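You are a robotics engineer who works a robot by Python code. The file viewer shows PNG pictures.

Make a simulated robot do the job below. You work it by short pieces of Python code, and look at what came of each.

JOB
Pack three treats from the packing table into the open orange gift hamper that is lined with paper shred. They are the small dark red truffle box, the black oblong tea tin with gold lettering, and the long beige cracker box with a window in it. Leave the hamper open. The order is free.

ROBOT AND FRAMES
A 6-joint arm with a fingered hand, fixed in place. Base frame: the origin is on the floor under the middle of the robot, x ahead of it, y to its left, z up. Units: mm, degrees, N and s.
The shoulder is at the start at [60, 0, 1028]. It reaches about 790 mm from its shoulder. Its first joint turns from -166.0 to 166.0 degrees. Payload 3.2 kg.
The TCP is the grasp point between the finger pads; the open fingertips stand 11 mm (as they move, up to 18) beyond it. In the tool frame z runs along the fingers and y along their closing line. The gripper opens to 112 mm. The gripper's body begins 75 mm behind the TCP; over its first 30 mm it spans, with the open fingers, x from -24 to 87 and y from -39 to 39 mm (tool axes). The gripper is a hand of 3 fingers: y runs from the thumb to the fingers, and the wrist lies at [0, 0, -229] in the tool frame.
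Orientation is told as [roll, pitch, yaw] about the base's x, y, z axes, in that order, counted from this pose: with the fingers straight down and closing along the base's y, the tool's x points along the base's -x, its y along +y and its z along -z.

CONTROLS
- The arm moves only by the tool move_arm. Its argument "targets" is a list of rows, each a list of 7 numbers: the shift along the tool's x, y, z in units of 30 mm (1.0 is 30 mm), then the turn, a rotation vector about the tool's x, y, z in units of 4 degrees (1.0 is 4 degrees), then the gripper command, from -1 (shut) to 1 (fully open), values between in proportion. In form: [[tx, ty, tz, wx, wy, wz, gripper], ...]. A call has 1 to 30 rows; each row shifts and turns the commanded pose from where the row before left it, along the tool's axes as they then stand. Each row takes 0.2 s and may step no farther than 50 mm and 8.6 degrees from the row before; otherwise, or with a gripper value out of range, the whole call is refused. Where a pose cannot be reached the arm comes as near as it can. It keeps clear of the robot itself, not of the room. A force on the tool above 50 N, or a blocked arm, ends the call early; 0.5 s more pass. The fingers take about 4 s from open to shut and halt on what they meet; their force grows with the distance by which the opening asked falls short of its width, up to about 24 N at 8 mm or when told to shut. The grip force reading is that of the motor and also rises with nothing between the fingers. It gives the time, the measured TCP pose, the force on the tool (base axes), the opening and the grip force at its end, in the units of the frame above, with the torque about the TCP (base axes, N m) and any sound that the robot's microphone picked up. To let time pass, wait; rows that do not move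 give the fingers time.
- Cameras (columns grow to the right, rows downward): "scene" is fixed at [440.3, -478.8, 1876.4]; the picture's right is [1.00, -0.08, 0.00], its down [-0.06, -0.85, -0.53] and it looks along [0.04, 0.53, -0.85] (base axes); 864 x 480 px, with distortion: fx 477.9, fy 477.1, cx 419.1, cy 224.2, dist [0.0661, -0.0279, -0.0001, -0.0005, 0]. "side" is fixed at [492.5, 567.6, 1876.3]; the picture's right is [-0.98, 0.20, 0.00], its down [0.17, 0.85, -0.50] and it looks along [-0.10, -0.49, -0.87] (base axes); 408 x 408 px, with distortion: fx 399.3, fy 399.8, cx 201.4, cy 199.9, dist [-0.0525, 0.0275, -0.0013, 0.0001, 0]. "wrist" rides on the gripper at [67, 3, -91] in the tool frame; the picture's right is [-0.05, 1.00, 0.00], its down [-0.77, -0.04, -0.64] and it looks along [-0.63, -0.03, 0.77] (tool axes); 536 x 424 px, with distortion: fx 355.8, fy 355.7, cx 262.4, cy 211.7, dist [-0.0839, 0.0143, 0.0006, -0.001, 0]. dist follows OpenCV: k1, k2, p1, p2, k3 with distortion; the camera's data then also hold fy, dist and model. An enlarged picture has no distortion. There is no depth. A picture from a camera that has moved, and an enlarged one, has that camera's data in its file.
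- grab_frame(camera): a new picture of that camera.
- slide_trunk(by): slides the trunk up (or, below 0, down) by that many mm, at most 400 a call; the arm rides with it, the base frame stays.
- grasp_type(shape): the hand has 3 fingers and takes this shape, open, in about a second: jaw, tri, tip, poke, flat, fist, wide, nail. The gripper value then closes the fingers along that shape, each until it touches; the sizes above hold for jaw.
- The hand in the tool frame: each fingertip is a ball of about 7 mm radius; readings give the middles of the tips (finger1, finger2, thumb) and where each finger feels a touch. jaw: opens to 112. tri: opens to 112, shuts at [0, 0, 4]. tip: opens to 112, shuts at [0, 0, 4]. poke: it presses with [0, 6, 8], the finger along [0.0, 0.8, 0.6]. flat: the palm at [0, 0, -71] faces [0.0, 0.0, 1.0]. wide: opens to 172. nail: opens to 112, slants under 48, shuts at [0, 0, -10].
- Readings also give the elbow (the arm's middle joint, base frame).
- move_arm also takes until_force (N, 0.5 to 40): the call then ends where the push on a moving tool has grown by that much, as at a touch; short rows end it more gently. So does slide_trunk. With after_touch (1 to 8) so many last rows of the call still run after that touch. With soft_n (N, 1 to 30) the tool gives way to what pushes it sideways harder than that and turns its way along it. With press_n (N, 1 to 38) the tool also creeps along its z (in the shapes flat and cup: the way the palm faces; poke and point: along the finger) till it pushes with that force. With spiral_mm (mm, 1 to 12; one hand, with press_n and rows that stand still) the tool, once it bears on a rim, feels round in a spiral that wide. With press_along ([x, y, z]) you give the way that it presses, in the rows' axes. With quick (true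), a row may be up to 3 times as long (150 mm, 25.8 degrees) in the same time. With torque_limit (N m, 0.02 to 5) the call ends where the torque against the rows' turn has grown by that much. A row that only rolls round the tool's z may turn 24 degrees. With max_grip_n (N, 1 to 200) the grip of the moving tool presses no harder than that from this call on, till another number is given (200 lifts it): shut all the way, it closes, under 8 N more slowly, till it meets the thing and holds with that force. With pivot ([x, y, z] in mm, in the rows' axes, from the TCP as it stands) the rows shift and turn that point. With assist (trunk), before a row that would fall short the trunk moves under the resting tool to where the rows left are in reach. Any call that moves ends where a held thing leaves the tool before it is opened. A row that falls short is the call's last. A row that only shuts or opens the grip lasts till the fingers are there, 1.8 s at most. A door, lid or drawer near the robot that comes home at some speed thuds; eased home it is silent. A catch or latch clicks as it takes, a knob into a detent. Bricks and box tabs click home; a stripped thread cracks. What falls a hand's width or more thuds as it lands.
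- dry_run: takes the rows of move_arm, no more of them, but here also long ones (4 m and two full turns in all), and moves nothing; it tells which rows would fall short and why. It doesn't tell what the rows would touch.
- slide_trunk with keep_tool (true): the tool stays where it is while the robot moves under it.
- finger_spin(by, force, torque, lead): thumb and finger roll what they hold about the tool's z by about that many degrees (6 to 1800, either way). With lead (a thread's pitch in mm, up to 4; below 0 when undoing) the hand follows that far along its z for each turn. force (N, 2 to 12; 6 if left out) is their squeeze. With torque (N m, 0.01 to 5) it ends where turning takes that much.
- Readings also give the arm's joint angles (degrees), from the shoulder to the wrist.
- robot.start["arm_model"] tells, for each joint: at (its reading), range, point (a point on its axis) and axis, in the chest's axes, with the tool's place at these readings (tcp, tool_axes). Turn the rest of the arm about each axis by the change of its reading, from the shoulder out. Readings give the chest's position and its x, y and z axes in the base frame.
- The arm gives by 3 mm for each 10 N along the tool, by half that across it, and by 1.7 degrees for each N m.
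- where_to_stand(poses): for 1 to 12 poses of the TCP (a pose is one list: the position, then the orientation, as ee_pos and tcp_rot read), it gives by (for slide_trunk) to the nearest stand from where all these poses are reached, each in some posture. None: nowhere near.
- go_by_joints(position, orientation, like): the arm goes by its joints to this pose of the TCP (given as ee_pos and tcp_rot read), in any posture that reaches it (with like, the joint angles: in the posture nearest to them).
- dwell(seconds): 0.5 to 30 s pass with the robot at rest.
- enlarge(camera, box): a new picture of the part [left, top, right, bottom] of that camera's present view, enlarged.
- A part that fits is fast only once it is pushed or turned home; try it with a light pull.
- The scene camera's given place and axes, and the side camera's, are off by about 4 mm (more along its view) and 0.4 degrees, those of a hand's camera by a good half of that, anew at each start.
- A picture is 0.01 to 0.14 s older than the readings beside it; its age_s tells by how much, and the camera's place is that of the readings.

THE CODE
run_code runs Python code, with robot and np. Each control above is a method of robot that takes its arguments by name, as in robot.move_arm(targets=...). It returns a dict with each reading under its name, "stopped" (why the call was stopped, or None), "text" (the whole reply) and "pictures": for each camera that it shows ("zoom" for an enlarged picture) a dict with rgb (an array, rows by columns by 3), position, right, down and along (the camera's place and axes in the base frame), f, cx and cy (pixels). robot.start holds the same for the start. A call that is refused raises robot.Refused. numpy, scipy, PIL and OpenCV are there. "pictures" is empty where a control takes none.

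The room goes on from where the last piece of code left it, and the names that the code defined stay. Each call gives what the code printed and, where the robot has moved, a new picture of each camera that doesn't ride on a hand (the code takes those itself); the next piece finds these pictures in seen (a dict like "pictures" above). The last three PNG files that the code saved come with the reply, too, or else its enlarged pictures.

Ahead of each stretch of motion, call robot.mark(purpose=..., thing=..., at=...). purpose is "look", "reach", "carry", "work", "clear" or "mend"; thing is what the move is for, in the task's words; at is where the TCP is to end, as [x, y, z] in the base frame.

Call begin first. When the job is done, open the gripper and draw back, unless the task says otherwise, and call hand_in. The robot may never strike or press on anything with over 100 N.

Request:
begin()

```text
The code runs in /workdir/runs/start0.
time_s: 0.0
ee_pos: [274.7, 50.2, 1250.5]
tcp_rot: [0.1, -0.2, -0.1]
wrist_force: [0.3, 0.3, 0.2]
moment: [0.0, 0.02, -0.01]
opening: 111.8
gripper_force: 0.1
shape: jaw
fingertips: [[11.4, 62.0, 5.0], [-9.6, 61.6, 4.4], [-0.3, -63.5, 4.0]]
joint angles: [-12.9, -5.4, 0.0, 67.2, -74.1, 163.9, -151.2]
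elbow: [66.7, 1.5, 1326.8]
trunk travel left (down, up): [-511.0, 79.0]
chest position: [0.3, 0.9, 1027.7]
chest axes: [[1.0, -0.0004, 0.0001], [0.0004, 1.0, -0.0001], [-0.0001, 0.0001, 1.0]]
at 0 s; pictures: scene, side
```

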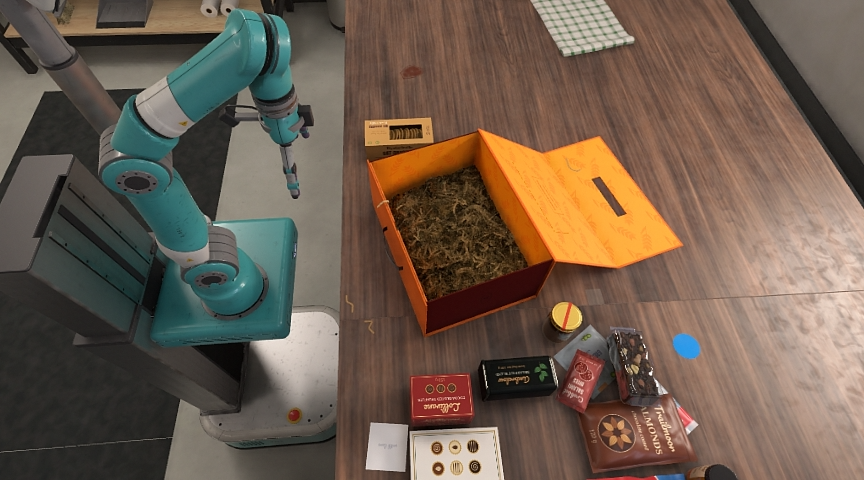

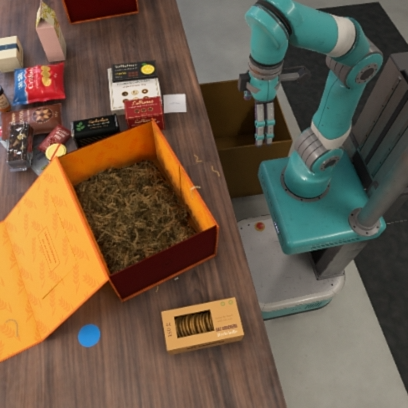

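```python
import json
print({k:v for k,v in robot.start.items() if k not in('pictures',)})
for k,p in robot.start['pictures'].items():
    print(k,{a:b for a,b in p.items() if a!='rgb'})
from PIL import Image
z1=robot.enlarge(camera='scene',box=[350,330,620,480])
print({a:b for a,b in z1['pictures']['zoom'].items() if a!='rgb'},z1['pictures']['zoom']['rgb'].shape)
z2=robot.enlarge(camera='scene',box=[340,90,700,350])
z3=robot.enlarge(camera='side',box=[140,270,270,380])
```

```text
{'stopped': None, 'text': 'time_s: 0.0\nee_pos: [274.7, 50.2, 1250.5]\ntcp_rot: [0.1, -0.2, -0.1]\nwrist_force: [0.3, 0.3, 0.2]\nmoment: [0.0, 0.02, -0.01]\nopening: 111.8\ngripper_force: 0.1\nshape: jaw\nfingertips: [[11.4, 62.0, 5.0], [-9.6, 61.6, 4.4], [-0.3, -63.5, 4.0]]\njoint angles: [-12.9, -5.4, 0.0, 67.2, -74.1, 163.9, -151.2]\nelbow: [66.7, 1.5, 1326.8]\ntrunk travel left (down, up): [-511.0, 79.0]\nchest position: [0.3, 0.9, 1027.7]\nchest axes: [[1.0, -0.0004, 0.0001], [0.0004, 1.0, -0.0001], [-0.0001, 0.0001, 1.0]]', 'time_s': 0.0, 'ee_pos': [274.7, 50.2, 1250.5], 'tcp_rot': [0.1, -0.2, -0.1], 'wrist_force': [0.3, 0.3, 0.2], 'moment': [0.0, 0.02, -0.01], 'opening': 111.8, 'gripper_force': 0.1, 'shape': 'jaw', 'fingertips': [[11.4, 62.0, 5.0], [-9.6, 61.6, 4.4], [-0.3, -63.5, 4.0]], 'joint angles': [-12.9, -5.4, 0.0, 67.2, -74.1, 163.9, -151.2], 'elbow': [66.7, 1.5, 1326.8], 'trunk travel left (down, up)': [-511.0, 79.0], 'chest position': [0.3, 0.9, 1027.7], 'chest axes': [[1.0, -0.0004, 0.0001], [0.0004, 1.0, -0.0001], [-0.0001, 0.0001, 1.0]], 'arm_model': {'at': [-12.86, -5.42, 0.0, 67.2, -74.13, 163.87, -151.25], 'range': [[-164.0, 164.0], [-84.0, 118.0], [0.0, 0.0], [2.0, 147.0], [-164.0, 164.0], [-164.0, 164.0], [-172.0, 172.0]], 'point': [[60.0, -0.1, -152.2], [60.1, -0.1,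 0.1], [51.9, -1.9, 88.4], [65.8, 1.2, 297.7], [121.9, 14.0, 367.1], [274.5, 48.8, 451.1], [274.7, 48.9, 381.1]], 'axis': [[-0.0001, 0.0001, -1.0], [-0.2225, 0.9749, 0.0001], [0.0, 0.0, 0.0], [-0.2225, 0.9749, 0.0001], [0.8591, 0.196, 0.4728], [0.7609, 0.4165, -0.4975], [0.0028, 0.0014, -1.0]], 'slides': [False, False, False, False, False, False, False], 'tcp': [275.2, 49.2, 222.4], 'tool_axes': [[-1.0, 0.0009, -0.0028], [0.0009, 1.0, 0.0014], [0.0028, 0.0014, -1.0]]}}
scene {'position': array([ 440.3, -478.8, 1876.4]), 'right': array([ 0.9971, -0.0758,  0.    ]), 'down': array([-0.0644, -0.8471, -0.5276]), 'along': array([ 0.04  ,  0.5261, -0.8495]), 'f': 477.9, 'cx': 419.1, 'cy': 224.2, 'fy': 477.1, 'dist': array([ 0.0661, -0.0279, -0.0001, -0.0005,  0.    ]), 'model': 'radial', 'age_s': 0.106}
wrist {'position': array([ 208.4,   52.4, 1340.1]), 'right': array([0.0485, 0.9988, 0.0016]), 'down': array([ 0.7685, -0.0382,  0.6387]), 'along': array([ 0.638 , -0.0297, -0.7694]), 'f': 355.8, 'cx': 262.4, 'cy': 211.7, 'fy': 355.7, 'dist': array([-0.0839,  0.0143,  0.0006, -0.001 ,  0.    ]), 'model': 'radial', 'age_s': 0.111}
side {'position': array([ 492.5,  567.6, 1876.3]), 'right': array([-0.9807,  0.1955,  0.    ]), 'down': array([ 0.1693,  0.8495, -0.4997]), 'along': array([-0.0977, -0.49  , -0.8662]), 'f': 399.3, 'cx': 201.4, 'cy': 199.9, 'fy': 399.8, 'dist': array([-0.0525,  0.0275, -0.0013,  0.0001,  0.    ]), 'model': 'radial', 'age_s': 0.112}
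{'position': array([ 440.3, -478.8, 1876.4]), 'right': array([ 0.9971, -0.0758,  0.    ]), 'down': array([-0.0644, -0.8471, -0.5276]), 'along': array([ 0.04  ,  0.5261, -0.8495]), 'f': 1545.2, 'cx': 222.4, 'cy': -336.7, 'age_s': 0.106} (480, 864, 3)
at 0 s; pictures: 002_zoom.png, 003_zoom.png, 004_zoom.png
```

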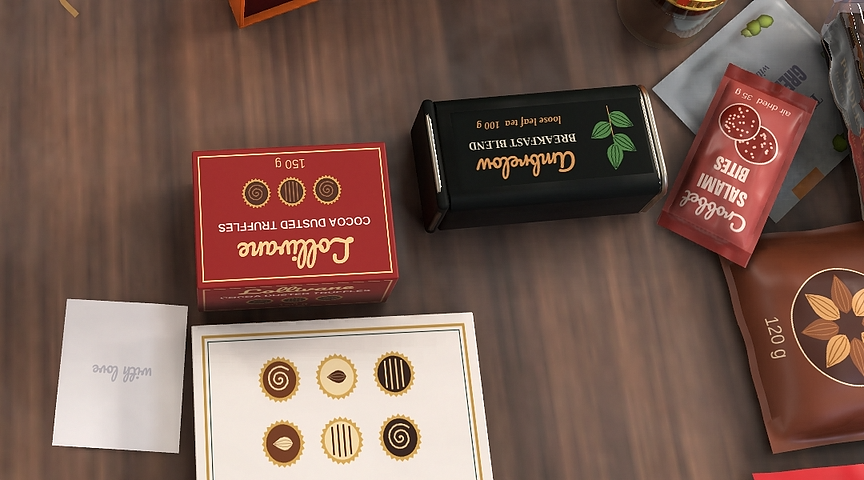

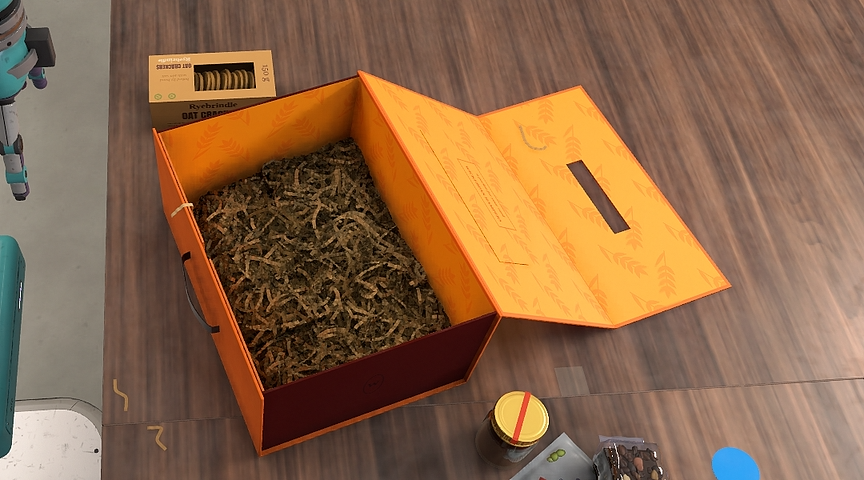

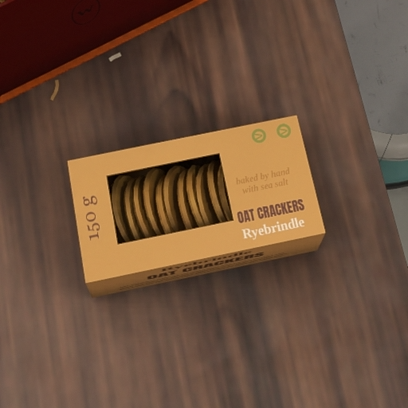

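```python
Z={}
Z['s1']=z1['pictures']['zoom'];Z['s2']=z2['pictures']['zoom'];Z['d3']=z3['pictures']['zoom']
def enl(name,cam,box,scale=2):
    r=robot.enlarge(camera=cam,box=box)
    Z[name]=r['pictures']['zoom']
    im=Image.fromarray(Z[name]['rgb'])
    if cam!='scene':
        im=im.resize((im.width*scale,im.height*scale),Image.LANCZOS)
    im.save(name+'.png')
    print(name,Z[name]['rgb'].shape,Z[name]['f'],Z[name]['cx'],Z[name]['cy'])
enl('d1','side',[60,50,180,170])
enl('d2','side',[30,105,240,315])
enl('s3','scene',[350,105,458,165])
```

```text
d1 (408, 408, 3) 1339.3 479.6 507.7
d2 (408, 408, 3) 766.4 333.3 183.8
s3 (480, 864, 3) 3833.4 552.5 953.9
at 0 s; pictures: d1.png, d2.png, s3.png
```

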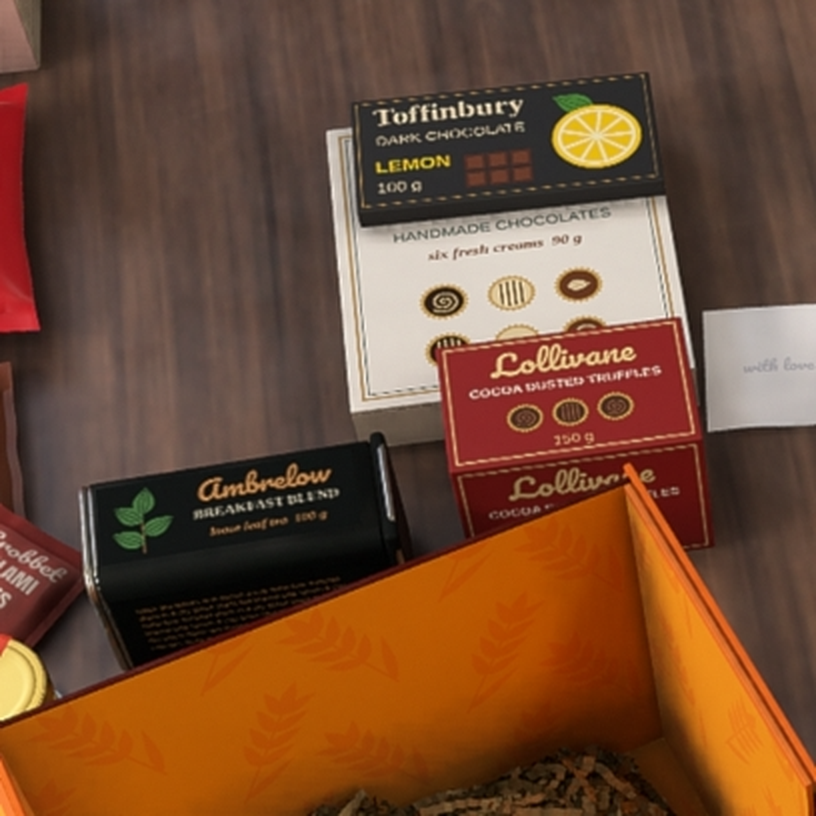

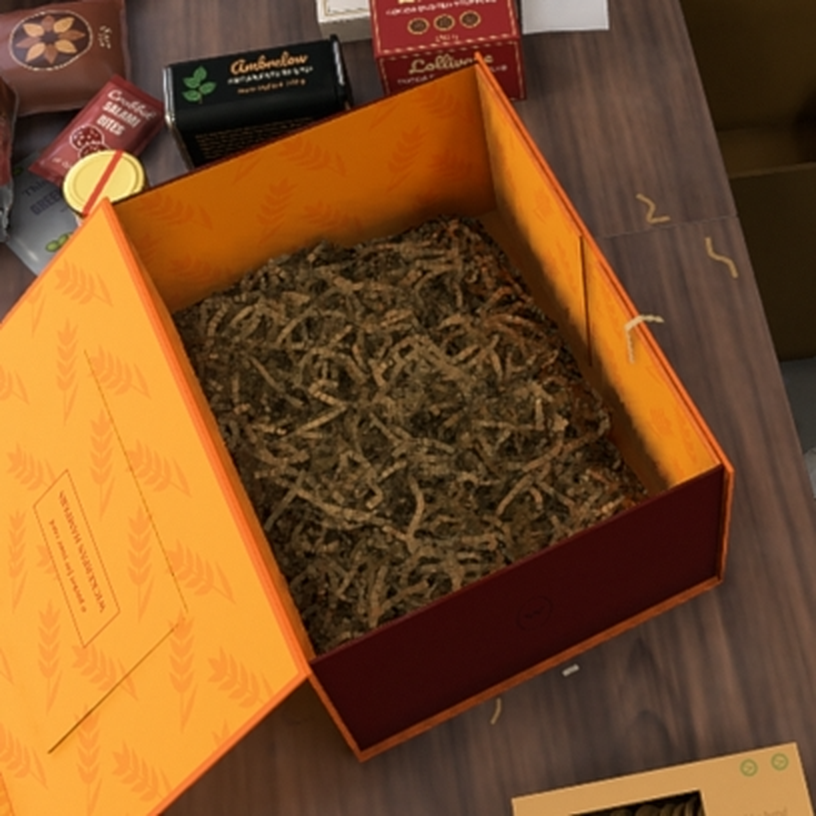

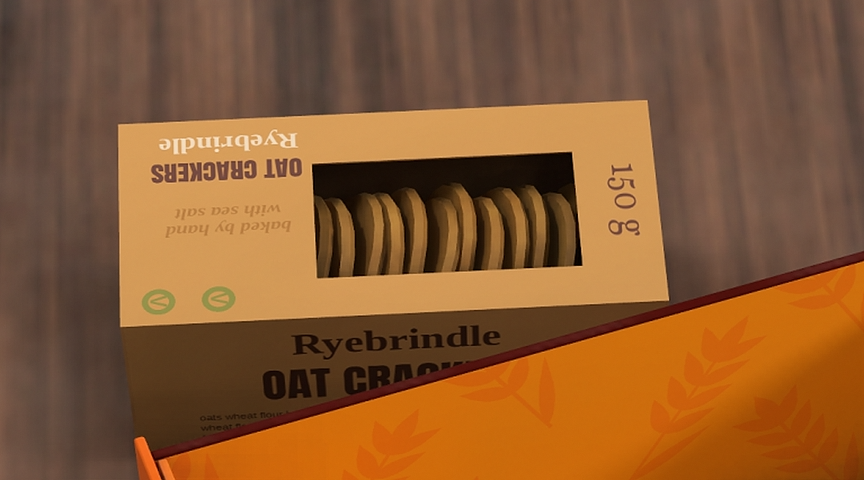

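```python
def ray(p,u,v,sc=1):
    if sc!=1: u=(u+.5)/sc-.5; v=(v+.5)/sc-.5
    if 'dist' in p and p.get('dist') is not None:
        import cv2
        K=np.array([[p['f'],0,p['cx']],[0,p.get('fy',p['f']),p['cy']],[0,0,1]])
        x,y=cv2.undistortPoints(np.array([[[u,v]]],float),K,np.array(p['dist']))[0,0]
    else:
        x=(u-p['cx'])/p['f'];y=(v-p['cy'])/p['f']
    d=np.array(p['right'])*x+np.array(p['down'])*y+np.array(p['along'])
    return np.array(p['position'],float),d/np.linalg.norm(d)
def tri(*rays):
    A=np.zeros((3,3));b=np.zeros(3)
    for o,d in rays:
        M=np.eye(3)-np.outer(d,d);A+=M;b+=M@o
    X=np.linalg.solve(A,b)
    return X.round(1),[round(float(np.linalg.norm(np.cross(X-o,d))),1) for o,d in rays]
def onz(r,z):
    o,d=r;return (o+d*(z-o[2])/d[2]).round(1)
print('cracker top')
for a,b in [((118,124),(325,234)),((647,100),(85,283)),((669,300),(68,160)),((120,326),(297,115))]:
    print(tri(ray(Z['s3'],*a),ray(Z['d3'],*b)))
print('truffle top')
for a,b in [((192,151),(703,441)),((386,143),(450,474)),((399,277),(437,345)),((197,288),(684,316))]:
    print(tri(ray(Z['s1'],*a),ray(Z['d1'],*b,2)))
print('card')
for a,b in [((187,306),(708,430)),((180,453),(703,311))]:
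    print(tri(ray(Z['s1'],*a),ray(Z['d1'],*b,2)))
print('white box')
for a,b in [((472,312),(351,413)),((393,373),(0,0)),((401,437),(444,300)),((342,440),(512,292)),((283,443),(578,285))]:
    print(tri(ray(Z['s1'],*a),ray(Z['d1'],*b,2)))
print('tin')
for a,b in [((567,161),(210,488)),((614,138),(141,520)),((480,125),(323,516)),((428,103),(394,535)),((440,205),(378,435)),((650,90),(88,585)),((665,185),(82,490))]:
    print(tri(ray(Z['s1'],*a),ray(Z['d1'],*b,2)))
print('hamper rim')
for a,b in [((155,130),(730,466)),((360,72),(308,668)),((499,315),(106,200)),((263,392),(480,56)),((261,455),(0,0)),((467,383),(0,0))]:
    print(tri(ray(Z['s2'],*a),ray(Z['d2'],*b,2)))
```

```text
cracker top
(array([366.2, 409.7, 966.8]), [1.0, 1.0])
(array([537.9, 408.7, 965.2]), [0.6, 0.6])
(array([537.1, 322.2, 966. ]), [0.7, 0.7])
(array([365.6, 323.1, 967.9]), [0.9, 0.9])
truffle top
(array([ 442.8, -249.1,  979.2]), [2.4, 2.4])
(array([ 554.2, -252.7,  978.1]), [2.5, 2.5])
(array([ 551.5, -326. ,  982.1]), [2.8, 2.8])
(array([ 440.4, -323.2,  981.1]), [2.2, 2.2])
card
(array([ 434.8, -320. ,  908.4]), [3.2, 3.2])
(array([ 425.9, -396.6,  908.9]), [3.1, 3.1])
white box
(array([ 597.5, -339.5,  933.3]), [3.9, 3.9])
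(array([ 608.1, -381.2, 1145.7]), [87.2, 87.2])
(array([ 547.8, -400.2,  936.2]), [3.6, 3.6])
(array([ 515.3, -399.3,  936.2]), [3.5, 3.5])
(array([ 483.4, -398.3,  935.7]), [3.8, 3.8])
tin
(array([ 657.8, -269.4,  973.1]), [3.3, 3.3])
(array([ 688.3, -258.1,  971.6]), [3.7, 3.7])
(array([ 611.1, -245. ,  972. ]), [2.8, 2.8])
(array([ 582.4, -229.6,  970.6]), [2.2, 2.2])
(array([ 582.4, -287.7,  971.2]), [3.9, 3.9])
(array([ 715.1, -230.8,  966.7]), [2.2, 2.2])
(array([ 713.8, -285.3,  966.2]), [4.2, 4.2])
hamper rim
(array([ 380.2,  186. , 1075. ]), [1.1, 1.1])
(array([ 630.9,  259.4, 1072.7]), [0.7, 0.7])
(array([ 729.6,  -80.3, 1072.1]), [3.4, 3.4])
(array([ 479.1, -148.9, 1078.8]), [0.4, 0.4])
(array([ 615.3, -195.9, 1162.2]), [151.9, 151.9])
(array([ 712.7, -174.1, 1152.1]), [55.9, 55.9])
at 0 s; pictures: none, as the robot has not moved
```

```python
enl('h1','scene',[170,70,404,200])
enl('h2','side',[215,50,320,155])
w=robot.grab_frame(camera='wrist')['pictures']['wrist'];Z['w0']=w
Image.fromarray(w['rgb']).resize((1072,848),Image.LANCZOS).save('w0.png')
```

```text
h1 (480, 864, 3) 1769.9 913.4 568.1
h2 (408, 408, 3) 1533.9 -52.3 580.3
at 0 s; pictures: h1.png, h2.png, w0.png
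```

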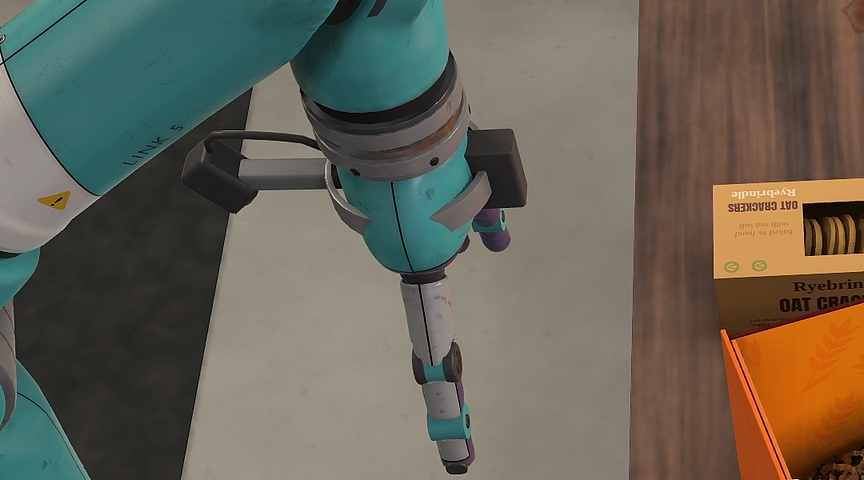

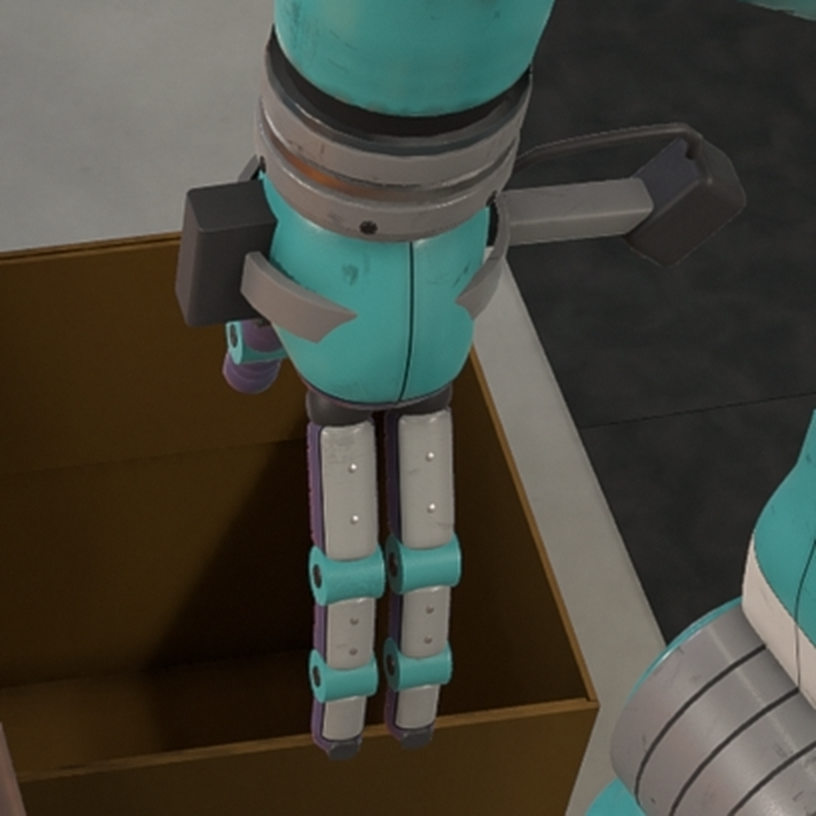

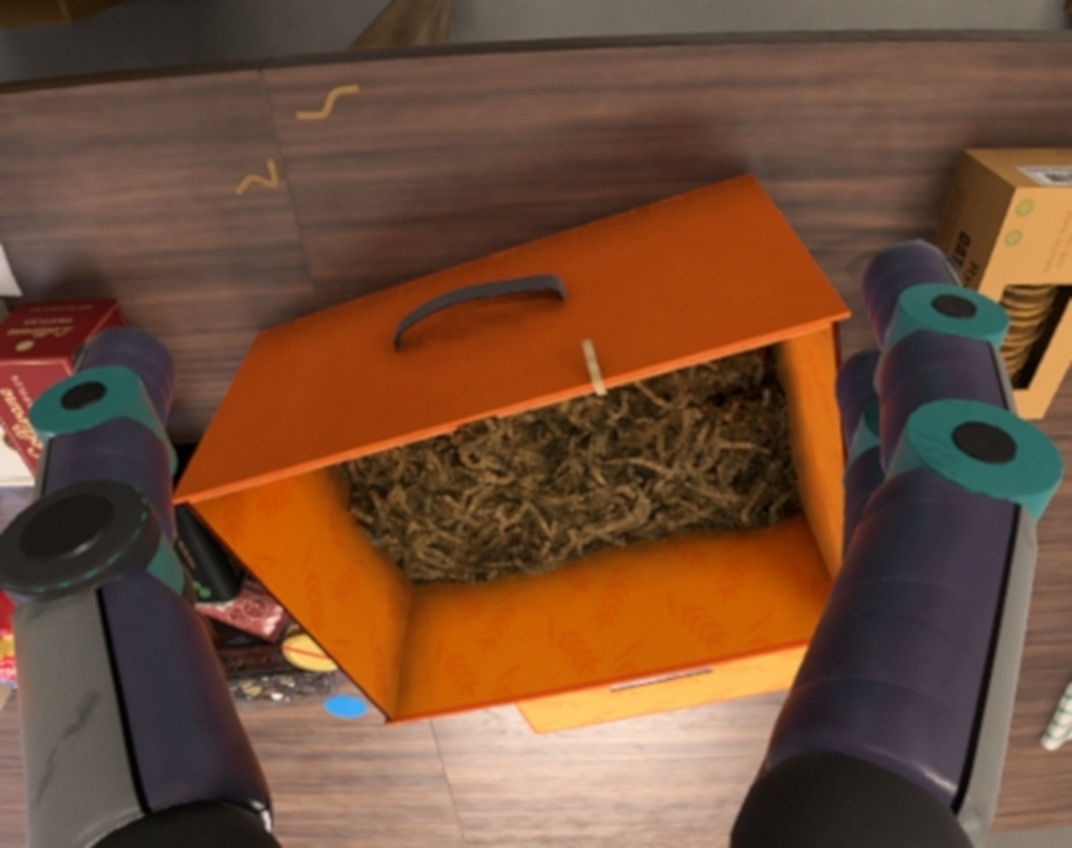

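```python
import cv2
from scipy import ndimage as ndi
def proj(p,X):
    X=np.asarray(X,float);d=X-np.array(p['position'])
    z=d@np.array(p['along']);x=d@np.array(p['right'])/z;y=d@np.array(p['down'])/z
    if p.get('dist') is not None:
        k1,k2,p1,p2,k3=p['dist'];r2=x*x+y*y;s=1+k1*r2+k2*r2*r2+k3*r2**3
        x,y=x*s+2*p1*x*y+p2*(r2+2*x*x),y*s+p1*(r2+2*y*y)+2*p2*x*y
    return np.stack([x*p['f']+p['cx'],y*p.get('fy',p['f'])+p['cy']],-1)
def ortho(p,z,xr,yr,res=1.0):
    xs=np.arange(xr[0],xr[1],res);ys=np.arange(yr[1],yr[0],-res)
    X,Y=np.meshgrid(xs,ys);uv=proj(p,np.stack([X,Y,np.full_like(X,z)],-1)).astype(np.float32)
    return cv2.remap(p['rgb'],uv[...,0],uv[...,1],cv2.INTER_LINEAR)
Z['s4']=robot.enlarge(camera='scene',box=[330,160,590,305])['pictures']['zoom']
Z['d4']=robot.enlarge(camera='side',box=[70,150,200,280])['pictures']['zoom']
def g(im):
    a=im.astype(np.float32).mean(2);return ndi.gaussian_filter(a,1.2)-ndi.gaussian_filter(a,8)
xr=(400,720);yr=(-130,240)
zs=np.arange(900,1000,2.)
C=[]
for z in zs:
    a=g(ortho(Z['s4'],z,xr,yr))
    best=None
    cs=[]
    for dx in(-4,-2,0,2,4):
        b=g(ortho(Z['d4'],z,(xr[0]+dx,xr[1]+dx),yr))
        f=lambda q:ndi.gaussian_filter(q,16)
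        cs.append(f(a*b)/np.sqrt(f(a*a)*f(b*b)+1e-6))
    C.append(np.max(cs,0))
C=np.array(C)
HC=np.array([555,54.]);ang=np.radians(16.3);U=np.array([np.cos(ang),np.sin(ang)]);V=np.array([-np.sin(ang),np.cos(ang)])
for v in range(120,-121,-30):
    s=''
    for u in range(-90,91,30):
        P=HC+u*U+v*V;i=int(yr[1]-P[1]);j=int(P[0]-xr[0]);c=C[:,i,j];s+=' %4d(%.2f)'%(zs[c.argmax()],c.max())
    print(v,s)
Image.fromarray(np.hstack([ortho(Z['s4'],940,xr,yr,.6),ortho(Z['d4'],940,xr,yr,.6)])).save('o.png')
# table height
S=robot.start['pictures']['scene'];D=robot.start['pictures']['side']
print(tri(ray(Z['s2'],114,380),ray(Z['d2'],734,277,2),ray(Z['w0'],357,89,2)))
print(tri(ray(Z['s2'],126,410),ray(Z['d2'],708,238,2),ray(Z['w0'],297,116,2)))
print(tri(ray(Z['s2'],148,428),ray(Z['d2'],668,219,2),ray(Z['w0'],271,160,2)))
print('hamper bottom',tri(ray(Z['s2'],261,456),ray(Z['w0'],258,334,2)),tri(ray(Z['d2'],724,582,2),ray(Z['w0'],751,174,2)))
print('rim',tri(ray(Z['s2'],153,129),ray(Z['d2'],734,468,2),ray(Z['w0'],850,316,2)),tri(ray(Z['s2'],263,393),ray(Z['d2'],480,55,2),ray(Z['w0'],173,500,2)))
print('cracker',tri(ray(Z['s3'],120,326),ray(Z['d3'],297,115),ray(Z['w0'],1016,187,2)),onz(ray(Z['w0'],964,150,2),905))
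```

```text
120   958(0.40)  958(0.56)  956(0.49)  956(0.28)  964(0.47)  966(0.56)  966(0.61)
90   958(0.38)  956(0.58)  956(0.67)  958(0.33)  964(0.58)  964(0.66)  962(0.67)
60   998(0.30)  954(0.53)  954(0.52)  952(0.42)  962(0.59)  964(0.54)  964(0.47)
30   962(0.37)  958(0.60)  956(0.55)  954(0.41)  960(0.43)  964(0.40)  964(0.34)
0   978(0.27)  960(0.49)  958(0.49)  958(0.43)  960(0.51)  962(0.58)  960(0.39)
-30   992(0.30)  962(0.52)  962(0.49)  958(0.56)  962(0.61)  962(0.57)  964(0.50)
-60   992(0.37)  960(0.45)  960(0.53)  958(0.66)  958(0.68)  958(0.54)  962(0.42)
-90   992(0.35)  956(0.49)  956(0.55)  956(0.57)  958(0.66)  958(0.56)  958(0.54)
-120   986(0.34)  956(0.62)  956(0.58)  956(0.50)  960(0.51)  960(0.57)  960(0.42)
(array([314.1, -49.6, 904.6]), [1.6, 3.5, 2.4])
(array([327.1, -88.3, 904.8]), [1.1, 2.5, 2.5])
(array([ 352.8, -111.8,  904. ]), [1.4, 3.5, 2.7])
hamper bottom (array([ 477. , -154.1,  903.6]), [1.7, 1.7]) (array([376.4, 187.8, 898.9]), [0.9, 0.9])
rim (array([ 377.1,  188.2, 1073.3]), [1.9, 1.1, 1.9]) (array([ 477.4, -151.3, 1075. ]), [3.1, 2.3, 4.1])
cracker (array([364.1, 323.1, 964.4]), [3.2, 0.9, 3.0]) [360.6 320.2 905. ]
at 0 s; pictures: o.png
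```

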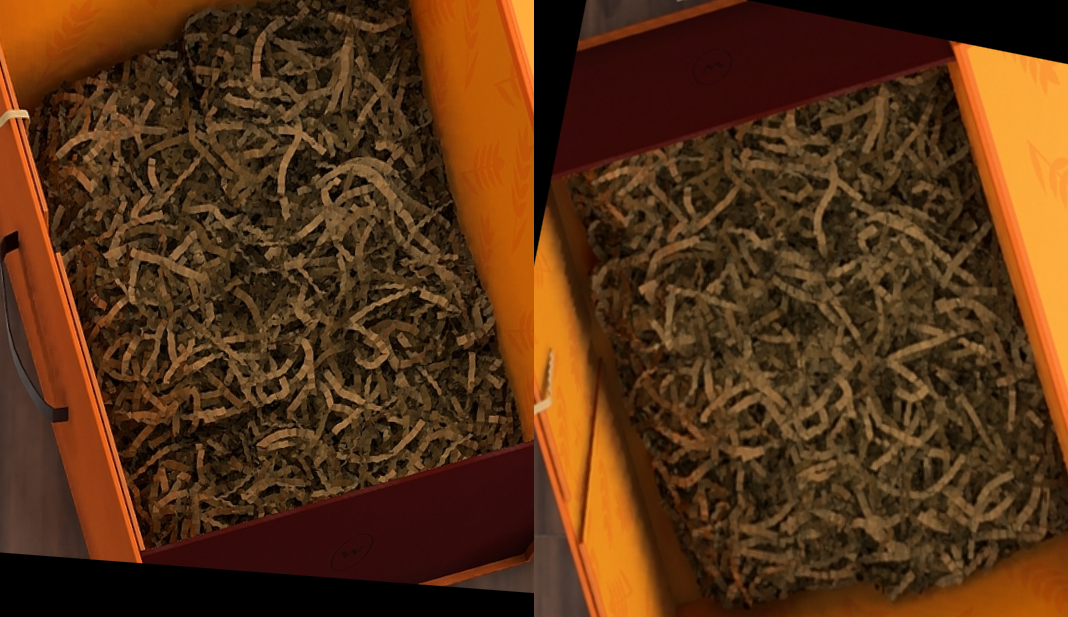

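```python
from scipy.spatial.transform import Rotation as Rot, Slerp
from scipy.interpolate import BSpline
R0=np.diag([-1.,1,-1])
def Rof(rpy): return Rot.from_euler('xyz',rpy,degrees=True).as_matrix()@R0
st=robot.start
def H(u,v,z): p=HC+u*U+v*V; return np.array([p[0],p[1],z])
def gval(mm): return float(np.clip(mm/112*2-1,-1,1))
def rows_from(p,R,poses):
    rows=[]
    for q,Q,gv in poses:
        t=R.T@(q-p)/30;wv=np.degrees(Rot.from_matrix(R.T@Q).as_rotvec())/4
        rows.append([*map(float,t),*map(float,wv),float(gv)]);p,R=q,Q
    return rows
def curve(pts,rad):
    pts=[np.array(p,float) for p in pts];out=[pts[0]]
    for i in range(1,len(pts)-1):
        a,b,c=pts[i-1:i+2];r=rad[i-1] if hasattr(rad,'__len__') else rad
        la=np.linalg.norm(a-b);lc=np.linalg.norm(c-b)
        ra=min(r,la*(1 if i==1 else .5));rc=min(r,lc*(1 if i==len(pts)-2 else .5))
        s=b+(a-b)/la*ra;e=b+(c-b)/lc*rc
        for t in np.linspace(0,1,25): out.append((1-t)**2*s+2*t*(1-t)*b+t*t*e)
    out.append(pts[-1]);return np.array(out)
def plan(s,way,rpy,g0,g1=None,rad=60,vmax=38,acc=11,rwin=(0,1),gwin=(0,1)):
    p=np.array(s['ee_pos'],float);R=Rof(s['tcp_rot'])
    c=curve([p]+list(way),rad);L=np.r_[0,np.cumsum(np.linalg.norm(np.diff(c,axis=0),axis=1))]
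    n=1
    while True:
        k=np.arange(n);sp=np.minimum(vmax,acc*(np.minimum(k,n-1-k)+.6))
        if sp.sum()>=L[-1]:break
        n+=1
    f=np.cumsum(sp)/sp.sum();sl=Slerp([0,1],Rot.from_matrix([R,Rof(rpy)]))
    g1=g0 if g1 is None else g1
    poses=[]
    for x in f:
        q=np.array([np.interp(x*L[-1],L,c[:,i]) for i in range(3)])
        a=np.clip((x-rwin[0])/(rwin[1]-rwin[0]),0,1);a=a*a*(3-2*a);b=np.clip((x-gwin[0])/(gwin[1]-gwin[0]),0,1)
        poses.append((q,sl(a).as_matrix(),g0+(g1-g0)*b))
    return rows_from(p,R,poses),poses
# finger geometry from the wrist picture
p0=np.array(st['ee_pos']);Rt=Rof(st['tcp_rot'])
def intool(w,s,u,v,x):
    o,d=ray(w,u,v,2);R=Rof(s['tcp_rot']);o=R.T@(o-np.array(s['ee_pos']));d=R.T@d;return (o+d*(x-o[0])/d[0]).round(1)
for uv,x in [((983,441),20),((1062,470),20),((953,305),19),((1008,320),19),((67,524),11),((83,395),9)]: print(intool(Z['w0'],st,*uv,x))
print('lid',tri(ray(Z['s2'],614,327),ray(Z['w0'],535,733,2)))
print('jar',tri(ray(Z['s2'],521,417),ray(Z['d2'],104,181,2)))
P=[[497,-288,960,0,0,-2],[497,-288,1165,0,0,-2],[648,-258,945,0,0,0],[640,-258,1150,0,0,0],[451,366,945,0,0,0],[451,366,1150,0,0,0],
 [*H(52,-5,1165),0,0,16],[*H(52,-5,990),0,0,16],[*H(-22,92,1150),0,0,16],[*H(-22,92,980),0,0,16],[*H(-28,-95,1150),0,0,16],[*H(-28,-95,980),0,0,16]]
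print(robot.where_to_stand(poses=[[float(x) for x in p] for p in P])['text'])
rows,poses=plan(st,[[497,-288,1170],[497,-288,1045]],[0,0,-1.8],1,gval(102),rad=110)
print(len(rows));print(np.array([p[0] for p in poses]).round())
print(robot.dry_run(targets=rows)['text'])
Z['s5']=robot.enlarge(camera='scene',box=[465,345,573,405])['pictures']['zoom']
Image.fromarray(Z['s5']['rgb']).save('s5.png')
```

```text
[ 20.   44.9 -39.1]
[ 20.   50.5 -43.6]
[ 19.   55.2 -11.8]
[ 19.   60.5 -15.7]
[ 11.  -51.6 -37.7]
[  9.  -64.3 -10.4]
lid (array([918.3,  -5.6, 958.2]), [42.1, 42.1])
jar (array([ 754.1, -161.5,  992.9]), [3.6, 3.6])
by: None
17
[[ 278.   45. 1249.]
 [ 287.   31. 1246.]
 [ 302.    8. 1241.]
 [ 322.  -22. 1233.]
 [ 342.  -52. 1226.]
 [ 361.  -82. 1219.]
 [ 381. -112. 1212.]
 [ 401. -142. 1205.]
 [ 421. -172. 1198.]
 [ 440. -202. 1190.]
 [ 459. -231. 1179.]
 [ 476. -257. 1159.]
 [ 489. -275. 1130.]
 [ 495. -285. 1096.]
 [ 497. -288. 1068.]
 [ 497. -288. 1051.]
 [ 497. -288. 1045.]]
would fall short: row 8, 9, 10, 11 (row 8: joint 6 at its end (1 is at the shoulder); short by 25.0 mm and 0.0 degrees; the last pose is in reach with the trunk moved by 50.0 mm; with assist the robot looks for a place from which the rows are in reach)
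fingertips at the last pose, as now bent (base frame): [[490.0, -227.0, 1040.0], [510.0, -227.0, 1040.0], [496.0, -352.0, 1041.0]]
at 0 s; pictures: scene, side, s5.png
```

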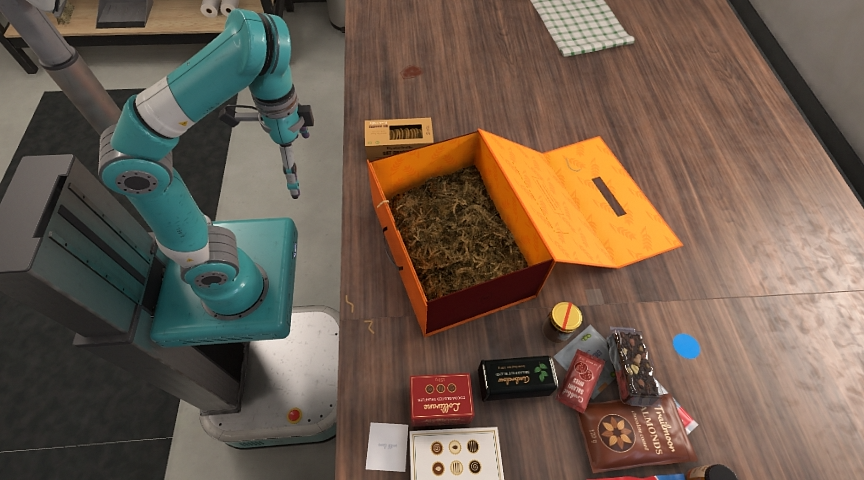

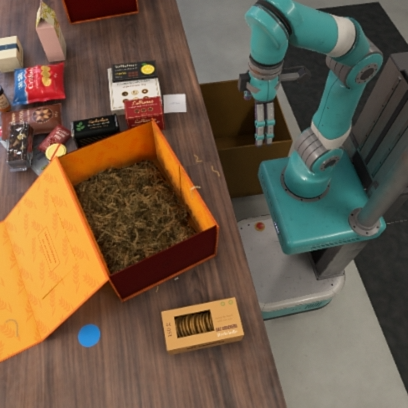

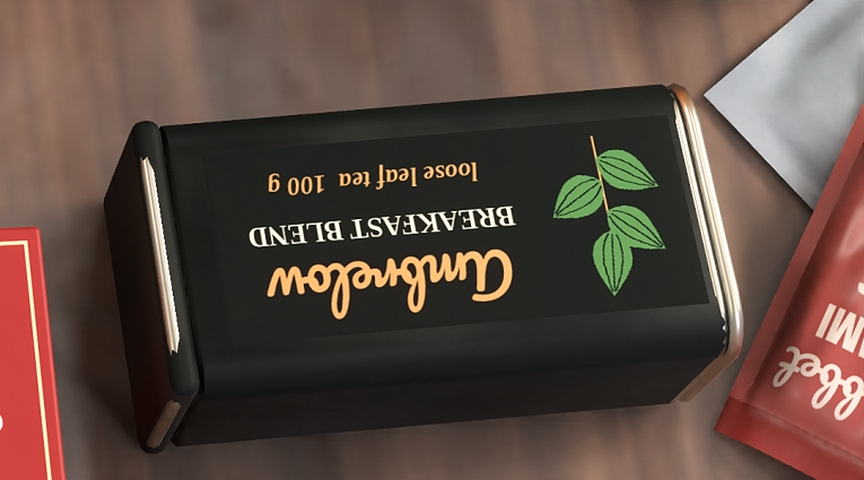

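```python
from scipy.optimize import least_squares
AM=st['arm_model'];AT=np.array(AM['at']);RG=np.array(AM['range']);PT=np.array(AM['point']);AX=np.array(AM['axis'])
IDX=[0,1,3,4,5,6]
def fk(q,chest,pts=False):
    R=np.eye(3);t=np.zeros(3);P=[]
    for i in range(7):
        P.append(R@PT[i]+t+chest)
        if i==2: continue
        Ri=Rot.from_rotvec(AX[i]/np.linalg.norm(AX[i])*np.radians(q[i]-AT[i])).as_matrix()
        t=t+R@(PT[i]-Ri@PT[i]);R=R@Ri
    p=R@np.array(AM['tcp'])+t+chest;Rt=R@np.array(AM['tool_axes']).T
    return (p,Rt,np.array(P)) if pts else (p,Rt)
def ik(p,R,q0,chest):
    def full(x): q=np.zeros(7);q[IDX]=x;return q
    def f(x):
        a,b=fk(full(x),chest);return np.r_[a-p,300*Rot.from_matrix(b@R.T).as_rotvec()]
    r=least_squares(f,np.clip(np.array(q0)[IDX],RG[IDX,0]+1e-3,RG[IDX,1]-1e-3),bounds=(RG[IDX,0],RG[IDX,1]))
    return full(r.x),np.linalg.norm(r.fun)
q0=np.array(st['joint angles']);ch=np.array(st['chest position'])
np.set_printoptions(suppress=True,linewidth=160)
for dz in (0,40,75):
    print('trunk',dz)
    for p in P:
        q,e=ik(np.array(p[:3],float),Rof(p[3:]),q0,ch+[0,0,dz]);print(np.round(p),q.round(),round(e,1))
```

```text
trunk 0
[ 497 -288  960    0    0   -2] [  33.   55.    0.   39.  -33.  104. -154.] 0.0
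[ 497 -288 1165    0    0   -2] [  33.   44.    0.   21.  -52.  137. -172.] 66.6
[ 648 -258  945    0    0    0] [  24.   70.    0.   14.  -33.  105. -147.] 77.8
[ 640 -258 1150    0    0    0] [  24.   53.    0.   14.  -42.  122. -156.] 134.4
[451 366 945   0   0   0] [-43.  60.   0.  32. -34. 107. -81.] 0.0
[ 451  366 1150    0    0    0] [ -43.   49.    0.   14.  -56.  142. -103.] 65.6
[ 606.   64. 1165.    0.    0.   16.] [  -7.   48.    0.   14.  -54.  140. -153.] 82.8
[606.  64. 990.   0.   0.  16.] [  -7.   64.    0.   14.  -44.  125. -143.] 16.8
[ 508.  136. 1150.    0.    0.   16.] [ -17.   46.    0.   14.  -74.  163. -163.] 20.1
[508. 136. 980.   0.   0.  16.] [ -17.   37.    0.   67.  -26.   90. -116.] 0.0
[ 555.  -45. 1150.    0.    0.   16.] [   5.   46.    0.   17.  -61.  149. -172.] 39.8
[555. -45. 980.   0.   0.  16.] [   5.   45.    0.   53.  -30.   98. -141.] 0.0
trunk 40
[ 497 -288  960    0    0   -2] [  33.   55.    0.   47.  -28.   93. -149.] 0.0
[ 497 -288 1165    0    0   -2] [  33.   48.    0.   20.  -51.  136. -172.] 47.2
[ 648 -258  945    0    0    0] [  24.   74.    0.   14.  -31.  101. -145.] 71.5
[ 640 -258 1150    0    0    0] [  24.   56.    0.   14.  -41.  119. -155.] 118.6
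[451 366 945   0   0   0] [-43.  59.   0.  41. -29.  95. -75.] 0.0
[ 451  366 1150    0    0    0] [ -43.   52.    0.   14.  -53.  139. -100.] 47.7
[ 606.   64. 1165.    0.    0.   16.] [  -7.   52.    0.   14.  -52.  137. -151.] 64.6
[606.  64. 990.   0.   0.  16.] [  -7.   68.    0.   14.  -41.  120. -140.] 7.1
[ 508.  136. 1150.    0.    0.   16.] [ -17.   50.    0.   14.  -68.  157. -157.] 0.4
[508. 136. 980.   0.   0.  16.] [ -17.   39.    0.   73.  -23.   80. -112.] 0.0
[ 555.  -45. 1150.    0.    0.   16.] [   5.   51.    0.   14.  -61.  149. -172.] 20.8
[555. -45. 980.   0.   0.  16.] [   5.   46.    0.   60.  -26.   88. -137.] 0.0
trunk 75
[ 497 -288  960    0    0   -2] [  33.   56.    0.   52.  -25.   85. -146.] 0.0
[ 497 -288 1165    0    0   -2] [  33.   52.    0.   18.  -51.  136. -172.] 31.7
[ 648 -258  945    0    0    0] [  24.   77.    0.   14.  -30.   97. -143.] 67.6
[ 640 -258 1150    0    0    0] [  24.   59.    0.   14.  -39.  117. -153.] 106.2
[451 366 945   0   0   0] [-43.  61.   0.  46. -25.  87. -72.] 0.0
[ 451  366 1150    0    0    0] [-43.  56.   0.  14. -51. 136. -98.] 33.5
[ 606.   64. 1165.    0.    0.   16.] [  -7.   55.    0.   14.  -50.  134. -149.] 50.1
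[606.  64. 990.   0.   0.  16.] [  -7.   72.    0.   14.  -39.  116. -138.] 0.5
[ 508.  136. 1150.    0.    0.   16.] [ -17.   39.    0.   43.  -41.  121. -130.] 0.0
[508. 136. 980.   0.   0.  16.] [ -17.   41.    0.   77.  -20.   73. -109.] 0.0
[ 555.  -45. 1150.    0.    0.   16.] [   5.   54.    0.   14.  -57.  145. -169.] 5.8
[555. -45. 980.   0.   0.  16.] [   5.   48.    0.   64.  -23.   80. -134.] 0.0
at 0 s; pictures: none, as the robot has not moved
```

```python
RIM=np.array([[377,188,1075],[631,260,1075],[730,-80,1075],[477,-151,1075]],float)
rimpts=np.vstack([np.linspace(RIM[i],RIM[(i+1)%4],40) for i in range(4)])
def sim(poses,q,chest,show=True):
    out=[]
    for p,R,gv in poses:
        q,e=ik(p,R,np.r_[q[:3],max(q[3],35),q[4:]],chest);_,_,J=fk(q,chest,True)
        seg=np.vstack([np.linspace(J[i],J[i+1],10) for i in range(1,6)])
        d=np.linalg.norm(seg[:,None]-rimpts[None],axis=2).min()
        out.append([*p,*q,e,d])
    out=np.array(out)
    if show: print('n',len(out),'elbow min %.0f j6 max %.0f j7 min %.0f err %.1f rimdist %.0f'%(out[:,6].min(),out[:,8].max(),out[:,9].min(),out[:,10].max(),out[:,11].min()),'maxstep',np.abs(np.diff(out[:,3:10],axis=0)).max().round())
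    return q,out
def S_(p,r): return {'ee_pos':list(p),'tcp_rot':list(r)}
c0=ch;c1=ch+[0,0,75]
rT=[0,-17,-1.8]
rows,poses=plan(st,[[470,-288,1150],[480,-288,1040]],rT,1,gval(102),rad=110,rwin=(0,.8));q,o=sim(poses,q0,c0);print(o.round())
print(robot.dry_run(targets=rows)['text'])
_,poses=plan(S_([480,-288,1040],rT),[[497,-288,961]],rT,1);q,o=sim(poses,q,c0)
_,poses=plan(S_([497,-288,1036],rT),[[485,-275,1165],H(25,0,1165),H(48,0,1040)],[0,-17,16.3],-1,rad=[70,60]);q,o=sim(poses,q,c1);print(o.round())
rN=[0,-28,0]
_,poses=plan(S_(H(48,0,1010),[0,-17,16.3]),[H(25,0,1140),[585,-258,1135],[628,-258,1020]],rN,-1,rad=[70,60]);q,o=sim(poses,q,c1);print(o.round())
_,poses=plan(S_([628,-258,1020],rN),[[645,-258,945]],rN,1);q,o=sim(poses,q,c1);print(o.round())
_,poses=plan(S_([645,-258,945],rN),[[590,-250,1150],H(25,-104,1150),H(35,-104,1030)],[0,-28,16.3],1);q,o=sim(poses,q,c1);print(o.round())
```

```text
n 16 elbow min 51 j6 max 162 j7 min -159 err 0.0 rimdist 184 maxstep 9.0
[[ 278.   45. 1249.  -11.   -5.    0.   68.  -73.  162. -151.    0.  359.]
 [ 286.   30. 1244.   -7.   -5.    0.   68.  -68.  158. -151.    0.  354.]
 [ 300.    6. 1237.   -1.   -4.    0.   69.  -62.  151. -151.    0.  346.]
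 [ 319.  -26. 1228.    6.   -2.    0.   70.  -55.  142. -151.    0.  335.]
 [ 337.  -58. 1218.   13.   -0.    0.   70.  -49.  134. -152.    0.  325.]
 [ 355.  -90. 1209.   19.    2.    0.   70.  -43.  127. -153.    0.  314.]
 [ 374. -122. 1199.   24.    5.    0.   68.  -38.  121. -153.    0.  304.]
 [ 392. -153. 1190.   28.    9.    0.   66.  -33.  116. -155.    0.  293.]
 [ 411. -185. 1181.   32.   14.    0.   62.  -30.  112. -156.    0.  282.]
 [ 429. -217. 1170.   35.   19.    0.   57.  -27.  110. -158.    0.  271.]
 [ 446. -245. 1152.   37.   25.    0.   53.  -25.  107. -159.    0.  258.]
 [ 461. -268. 1125.   39.   29.    0.   51.  -22.  103. -159.    0.  241.]
 [ 472. -282. 1092.   39.   32.    0.   54.  -19.   96. -157.    0.  219.]
 [ 477. -287. 1064.   39.   33.    0.   59.  -16.   89. -155.    0.  200.]
 [ 479. -288. 1047.   39.   33.    0.   62.  -14.   84. -154.    0.  188.]
 [ 480. -288. 1040.   39.   33.    0.   63.  -13.   83. -154.    0.  184.]]
every row is in reach
fingertips at the last pose, as now bent (base frame): [[474.0, -227.0, 1032.0], [494.0, -227.0, 1038.0], [480.0, -352.0, 1036.0]]
n 6 elbow min 64 j6 max 82 j7 min -153 err 0.0 rimdist 143 maxstep 5.0
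n 19 elbow min 55 j6 max 92 j7 min -154 err 0.0 rimdist 174 maxstep 8.0
[[ 496. -287. 1042.   38.   38.    0.   71.   -7.   67. -150.    0.  182.]
 [ 495. -286. 1058.   38.   37.    0.   70.   -8.   71. -150.    0.  192.]
 [ 492. -283. 1085.   38.   35.    0.   66.  -10.   76. -151.    0.  210.]
 [ 490. -277. 1120.   37.   34.    0.   61.  -14.   84. -153.    0.  236.]
 [ 492. -258. 1149.   35.   32.    0.   58.  -17.   91. -154.    0.  252.]
 [ 499. -226. 1163.   32.   30.    0.   59.  -18.   92. -152.    0.  253.]
 [ 508. -192. 1165.   27.   28.    0.   62.  -18.   90. -148.    0.  246.]
 [ 518. -158. 1165.   23.   26.    0.   64.  -18.   89. -145.    0.  242.]
 [ 527. -124. 1165.   18.   26.    0.   65.  -18.   88. -141.    0.  242.]
 [ 537.  -89. 1165.   14.   26.    0.   65.  -19.   87. -138.    0.  244.]
 [ 547.  -55. 1165.    9.   27.    0.   63.  -20.   88. -135.    0.  246.]
 [ 556.  -21. 1165.    5.   28.    0.   61.  -21.   89. -133.    0.  251.]
 [ 566.   13. 1164.    0.   31.    0.   57.  -23.   90. -130.    0.  256.]
 [ 576.   45. 1153.   -3.   34.    0.   55.  -23.   89. -127.    0.  252.]
 [ 586.   62. 1123.   -5.   36.    0.   57.  -21.   83. -124.    0.  232.]
 [ 592.   65. 1089.   -6.   37.    0.   62.  -18.   75. -122.    0.  208.]
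 [ 597.   66. 1062.   -6.   39.    0.   65.  -16.   70. -121.    0.  191.]
 [ 600.   67. 1046.   -6.   40.    0.   66.  -15.   67. -120.    0.  179.]
 [ 601.   67. 1040.   -6.   41.    0.   66.  -14.   66. -120.    0.  174.]]
n 18 elbow min 44 j6 max 81 j7 min -147 err 0.0 rimdist 150 maxstep 6.0
[[ 600.   67. 1016.   -6.   42.    0.   70.  -12.   60. -119.    0.  160.]
 [ 597.   66. 1032.   -6.   40.    0.   69.  -13.   63. -119.    0.  170.]
 [ 593.   65. 1059.   -6.   38.    0.   68.  -15.   67. -120.    0.  184.]
 [ 587.   61. 1094.   -5.   35.    0.   65.  -17.   73. -121.    0.  206.]
 [ 582.   43. 1123.   -3.   33.    0.   63.  -18.   78. -124.    0.  225.]
 [ 580.   11. 1138.    1.   31.    0.   63.  -18.   79. -127.    0.  232.]
 [ 581.  -24. 1139.    5.   31.    0.   63.  -16.   78. -130.    0.  227.]
 [ 581.  -60. 1138.   10.   31.    0.   64.  -14.   77. -133.    0.  221.]
 [ 582.  -96. 1138.   14.   32.    0.   63.  -13.   76. -136.    0.  212.]
 [ 583. -131. 1137.   18.   33.    0.   61.  -11.   76. -139.    0.  207.]
 [ 583. -167. 1136.   22.   35.    0.   57.  -10.   77. -142.    0.  208.]
 [ 584. -202. 1136.   26.   39.    0.   52.   -9.   79. -145.    0.  213.]
 [ 588. -236. 1127.   29.   43.    0.   46.   -9.   81. -147.    0.  216.]
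 [ 598. -255. 1100.   31.   48.    0.   44.   -7.   77. -147.    0.  202.]
 [ 611. -258. 1066.   30.   51.    0.   45.   -4.   71. -145.    0.  178.]
 [ 620. -258. 1041.   30.   54.    0.   46.   -2.   67. -144.    0.  162.]
 [ 626. -258. 1026.   29.   56.    0.   45.   -2.   65. -144.    0.  153.]
 [ 628. -258. 1020.   29.   56.    0.   45.   -1.   65. -143.    0.  150.]]
n 5 elbow min 42 j6 max 64 j7 min -143 err 0.0 rimdist 119 maxstep 3.0
[[ 629. -258. 1014.   29.   57.    0.   45.   -1.   64. -143.    0.  147.]
 [ 633. -258.  996.   29.   59.    0.   45.    0.   62. -143.    0.  140.]
 [ 640. -258.  969.   29.   62.    0.   44.    1.   59. -143.    0.  131.]
 [ 644. -258.  951.   29.   65.    0.   42.    2.   57. -142.    0.  124.]
 [ 645. -258.  945.   28.   66.    0.   42.    2.   57. -142.    0.  119.]]
n 17 elbow min 39 j6 max 85 j7 min -153 err 0.0 rimdist 119 maxstep 8.0
[[ 643. -258.  951.   29.   65.    0.   43.    2.   57. -142.    0.  124.]
 [ 639. -257.  967.   29.   62.    0.   44.    2.   58. -143.    0.  130.]
 [ 632. -256.  994.   29.   58.    0.   46.    1.   61. -144.    0.  137.]
 [ 623. -255. 1029.   30.   54.    0.   47.   -1.   65. -145.    0.  153.]
 [ 613. -253. 1064.   30.   51.    0.   45.   -3.   71. -148.    0.  175.]
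 [ 604. -252. 1099.   31.   49.    0.   41.   -5.   79. -151.    0.  201.]
 [ 596. -239. 1132.   30.   47.    0.   39.   -8.   85. -153.    0.  223.]
 [ 594. -208. 1148.   28.   42.    0.   44.   -8.   84. -151.    0.  227.]
 [ 597. -172. 1150.   24.   38.    0.   51.   -7.   80. -149.    0.  220.]
 [ 600. -136. 1150.   20.   36.    0.   56.   -6.   77. -146.    0.  215.]
 [ 603. -100. 1150.   16.   34.    0.   59.   -6.   74. -143.    0.  216.]
 [ 607.  -64. 1143.   12.   33.    0.   62.   -6.   71. -139.    0.  214.]
 [ 611.  -42. 1116.    9.   33.    0.   68.   -4.   64. -137.    0.  194.]
 [ 614.  -37. 1080.    9.   35.    0.   73.    0.   56. -137.    0.  162.]
 [ 616.  -37. 1053.    8.   36.    0.   76.    3.   51. -138.    0.  138.]
 [ 617.  -36. 1036.    8.   38.    0.   77.    5.   48. -138.    0.  124.]
 [ 618.  -36. 1030.    8.   38.    0.   78.    6.   46. -138.    0.  119.]]
at 0 s; pictures: scene, side
```

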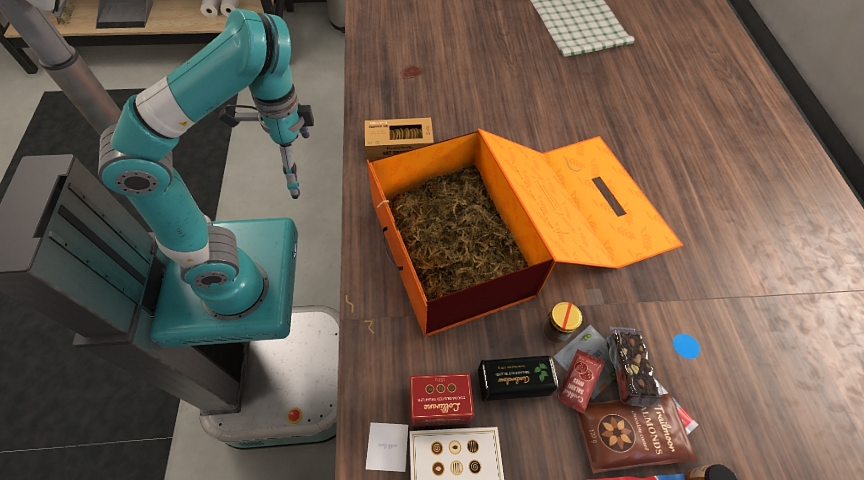

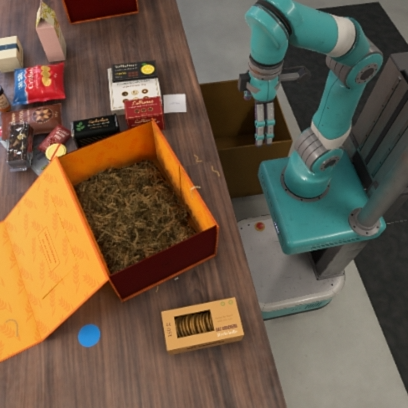

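```python
rT=[0,-14,-1.7]
rows,poses=plan(st,[[465,-288,1150],[481,-288,1025]],rT,1,gval(100),rad=110,rwin=(0,.7));q,o=sim(poses,q0,c0)
dr=robot.dry_run(targets=rows)['text'];print(dr)
assert dr.startswith('every')
robot.mark(purpose='reach',thing='small dark red truffle box',at=[497,-288,960])
s=robot.move_arm(targets=rows);print(s['text'])
def wpic(name):
    w=robot.grab_frame(camera='wrist')['pictures']['wrist'];Z[name]=w
    Image.fromarray(w['rgb']).resize((1072,848),Image.LANCZOS).save(name+'.png');return w
wpic('w1')
enl('s6','scene',[340,330,610,480])
```

```text
n 17 elbow min 47 j6 max 162 j7 min -161 err 0.0 rimdist 175 maxstep 8.0
every row is in reach
fingertips at the last pose, as now bent (base frame): [[475.0, -227.0, 1018.0], [494.0, -227.0, 1022.0], [481.0, -352.0, 1021.0]]
time_s: 3.9
ee_pos: [481.7, -290.8, 1023.6]
tcp_rot: [0.1, -13.8, -1.7]
wrist_force: [-0.6, 0.9, -0.2]
moment: [-0.02, -0.02, -0.01]
opening: 100.7
gripper_force: 0.0
shape: jaw
fingertips: [[10.3, 57.7, 5.2], [-9.6, 56.6, 5.4], [-0.1, -58.7, 2.6]]
joint angles: [38.3, 36.8, 0.0, 60.4, -15.9, 85.4, -153.4]
elbow: [218.7, -126.7, 1243.8]
joints allow a turn about the tool's z of: [320.0, -20.0]
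trunk travel left (down, up): [-511.0, 79.0]
chest position: [0.4, 0.8, 1027.7]
chest axes: [[1.0, 0.0, 0.0], [0.0, 1.0, 0.0], [0.0, 0.0, 1.0]]
s6 (480, 864, 3) 1544.2 254.1 -336.5
at 4 s; pictures: scene, side, w1.png, s6.png
```

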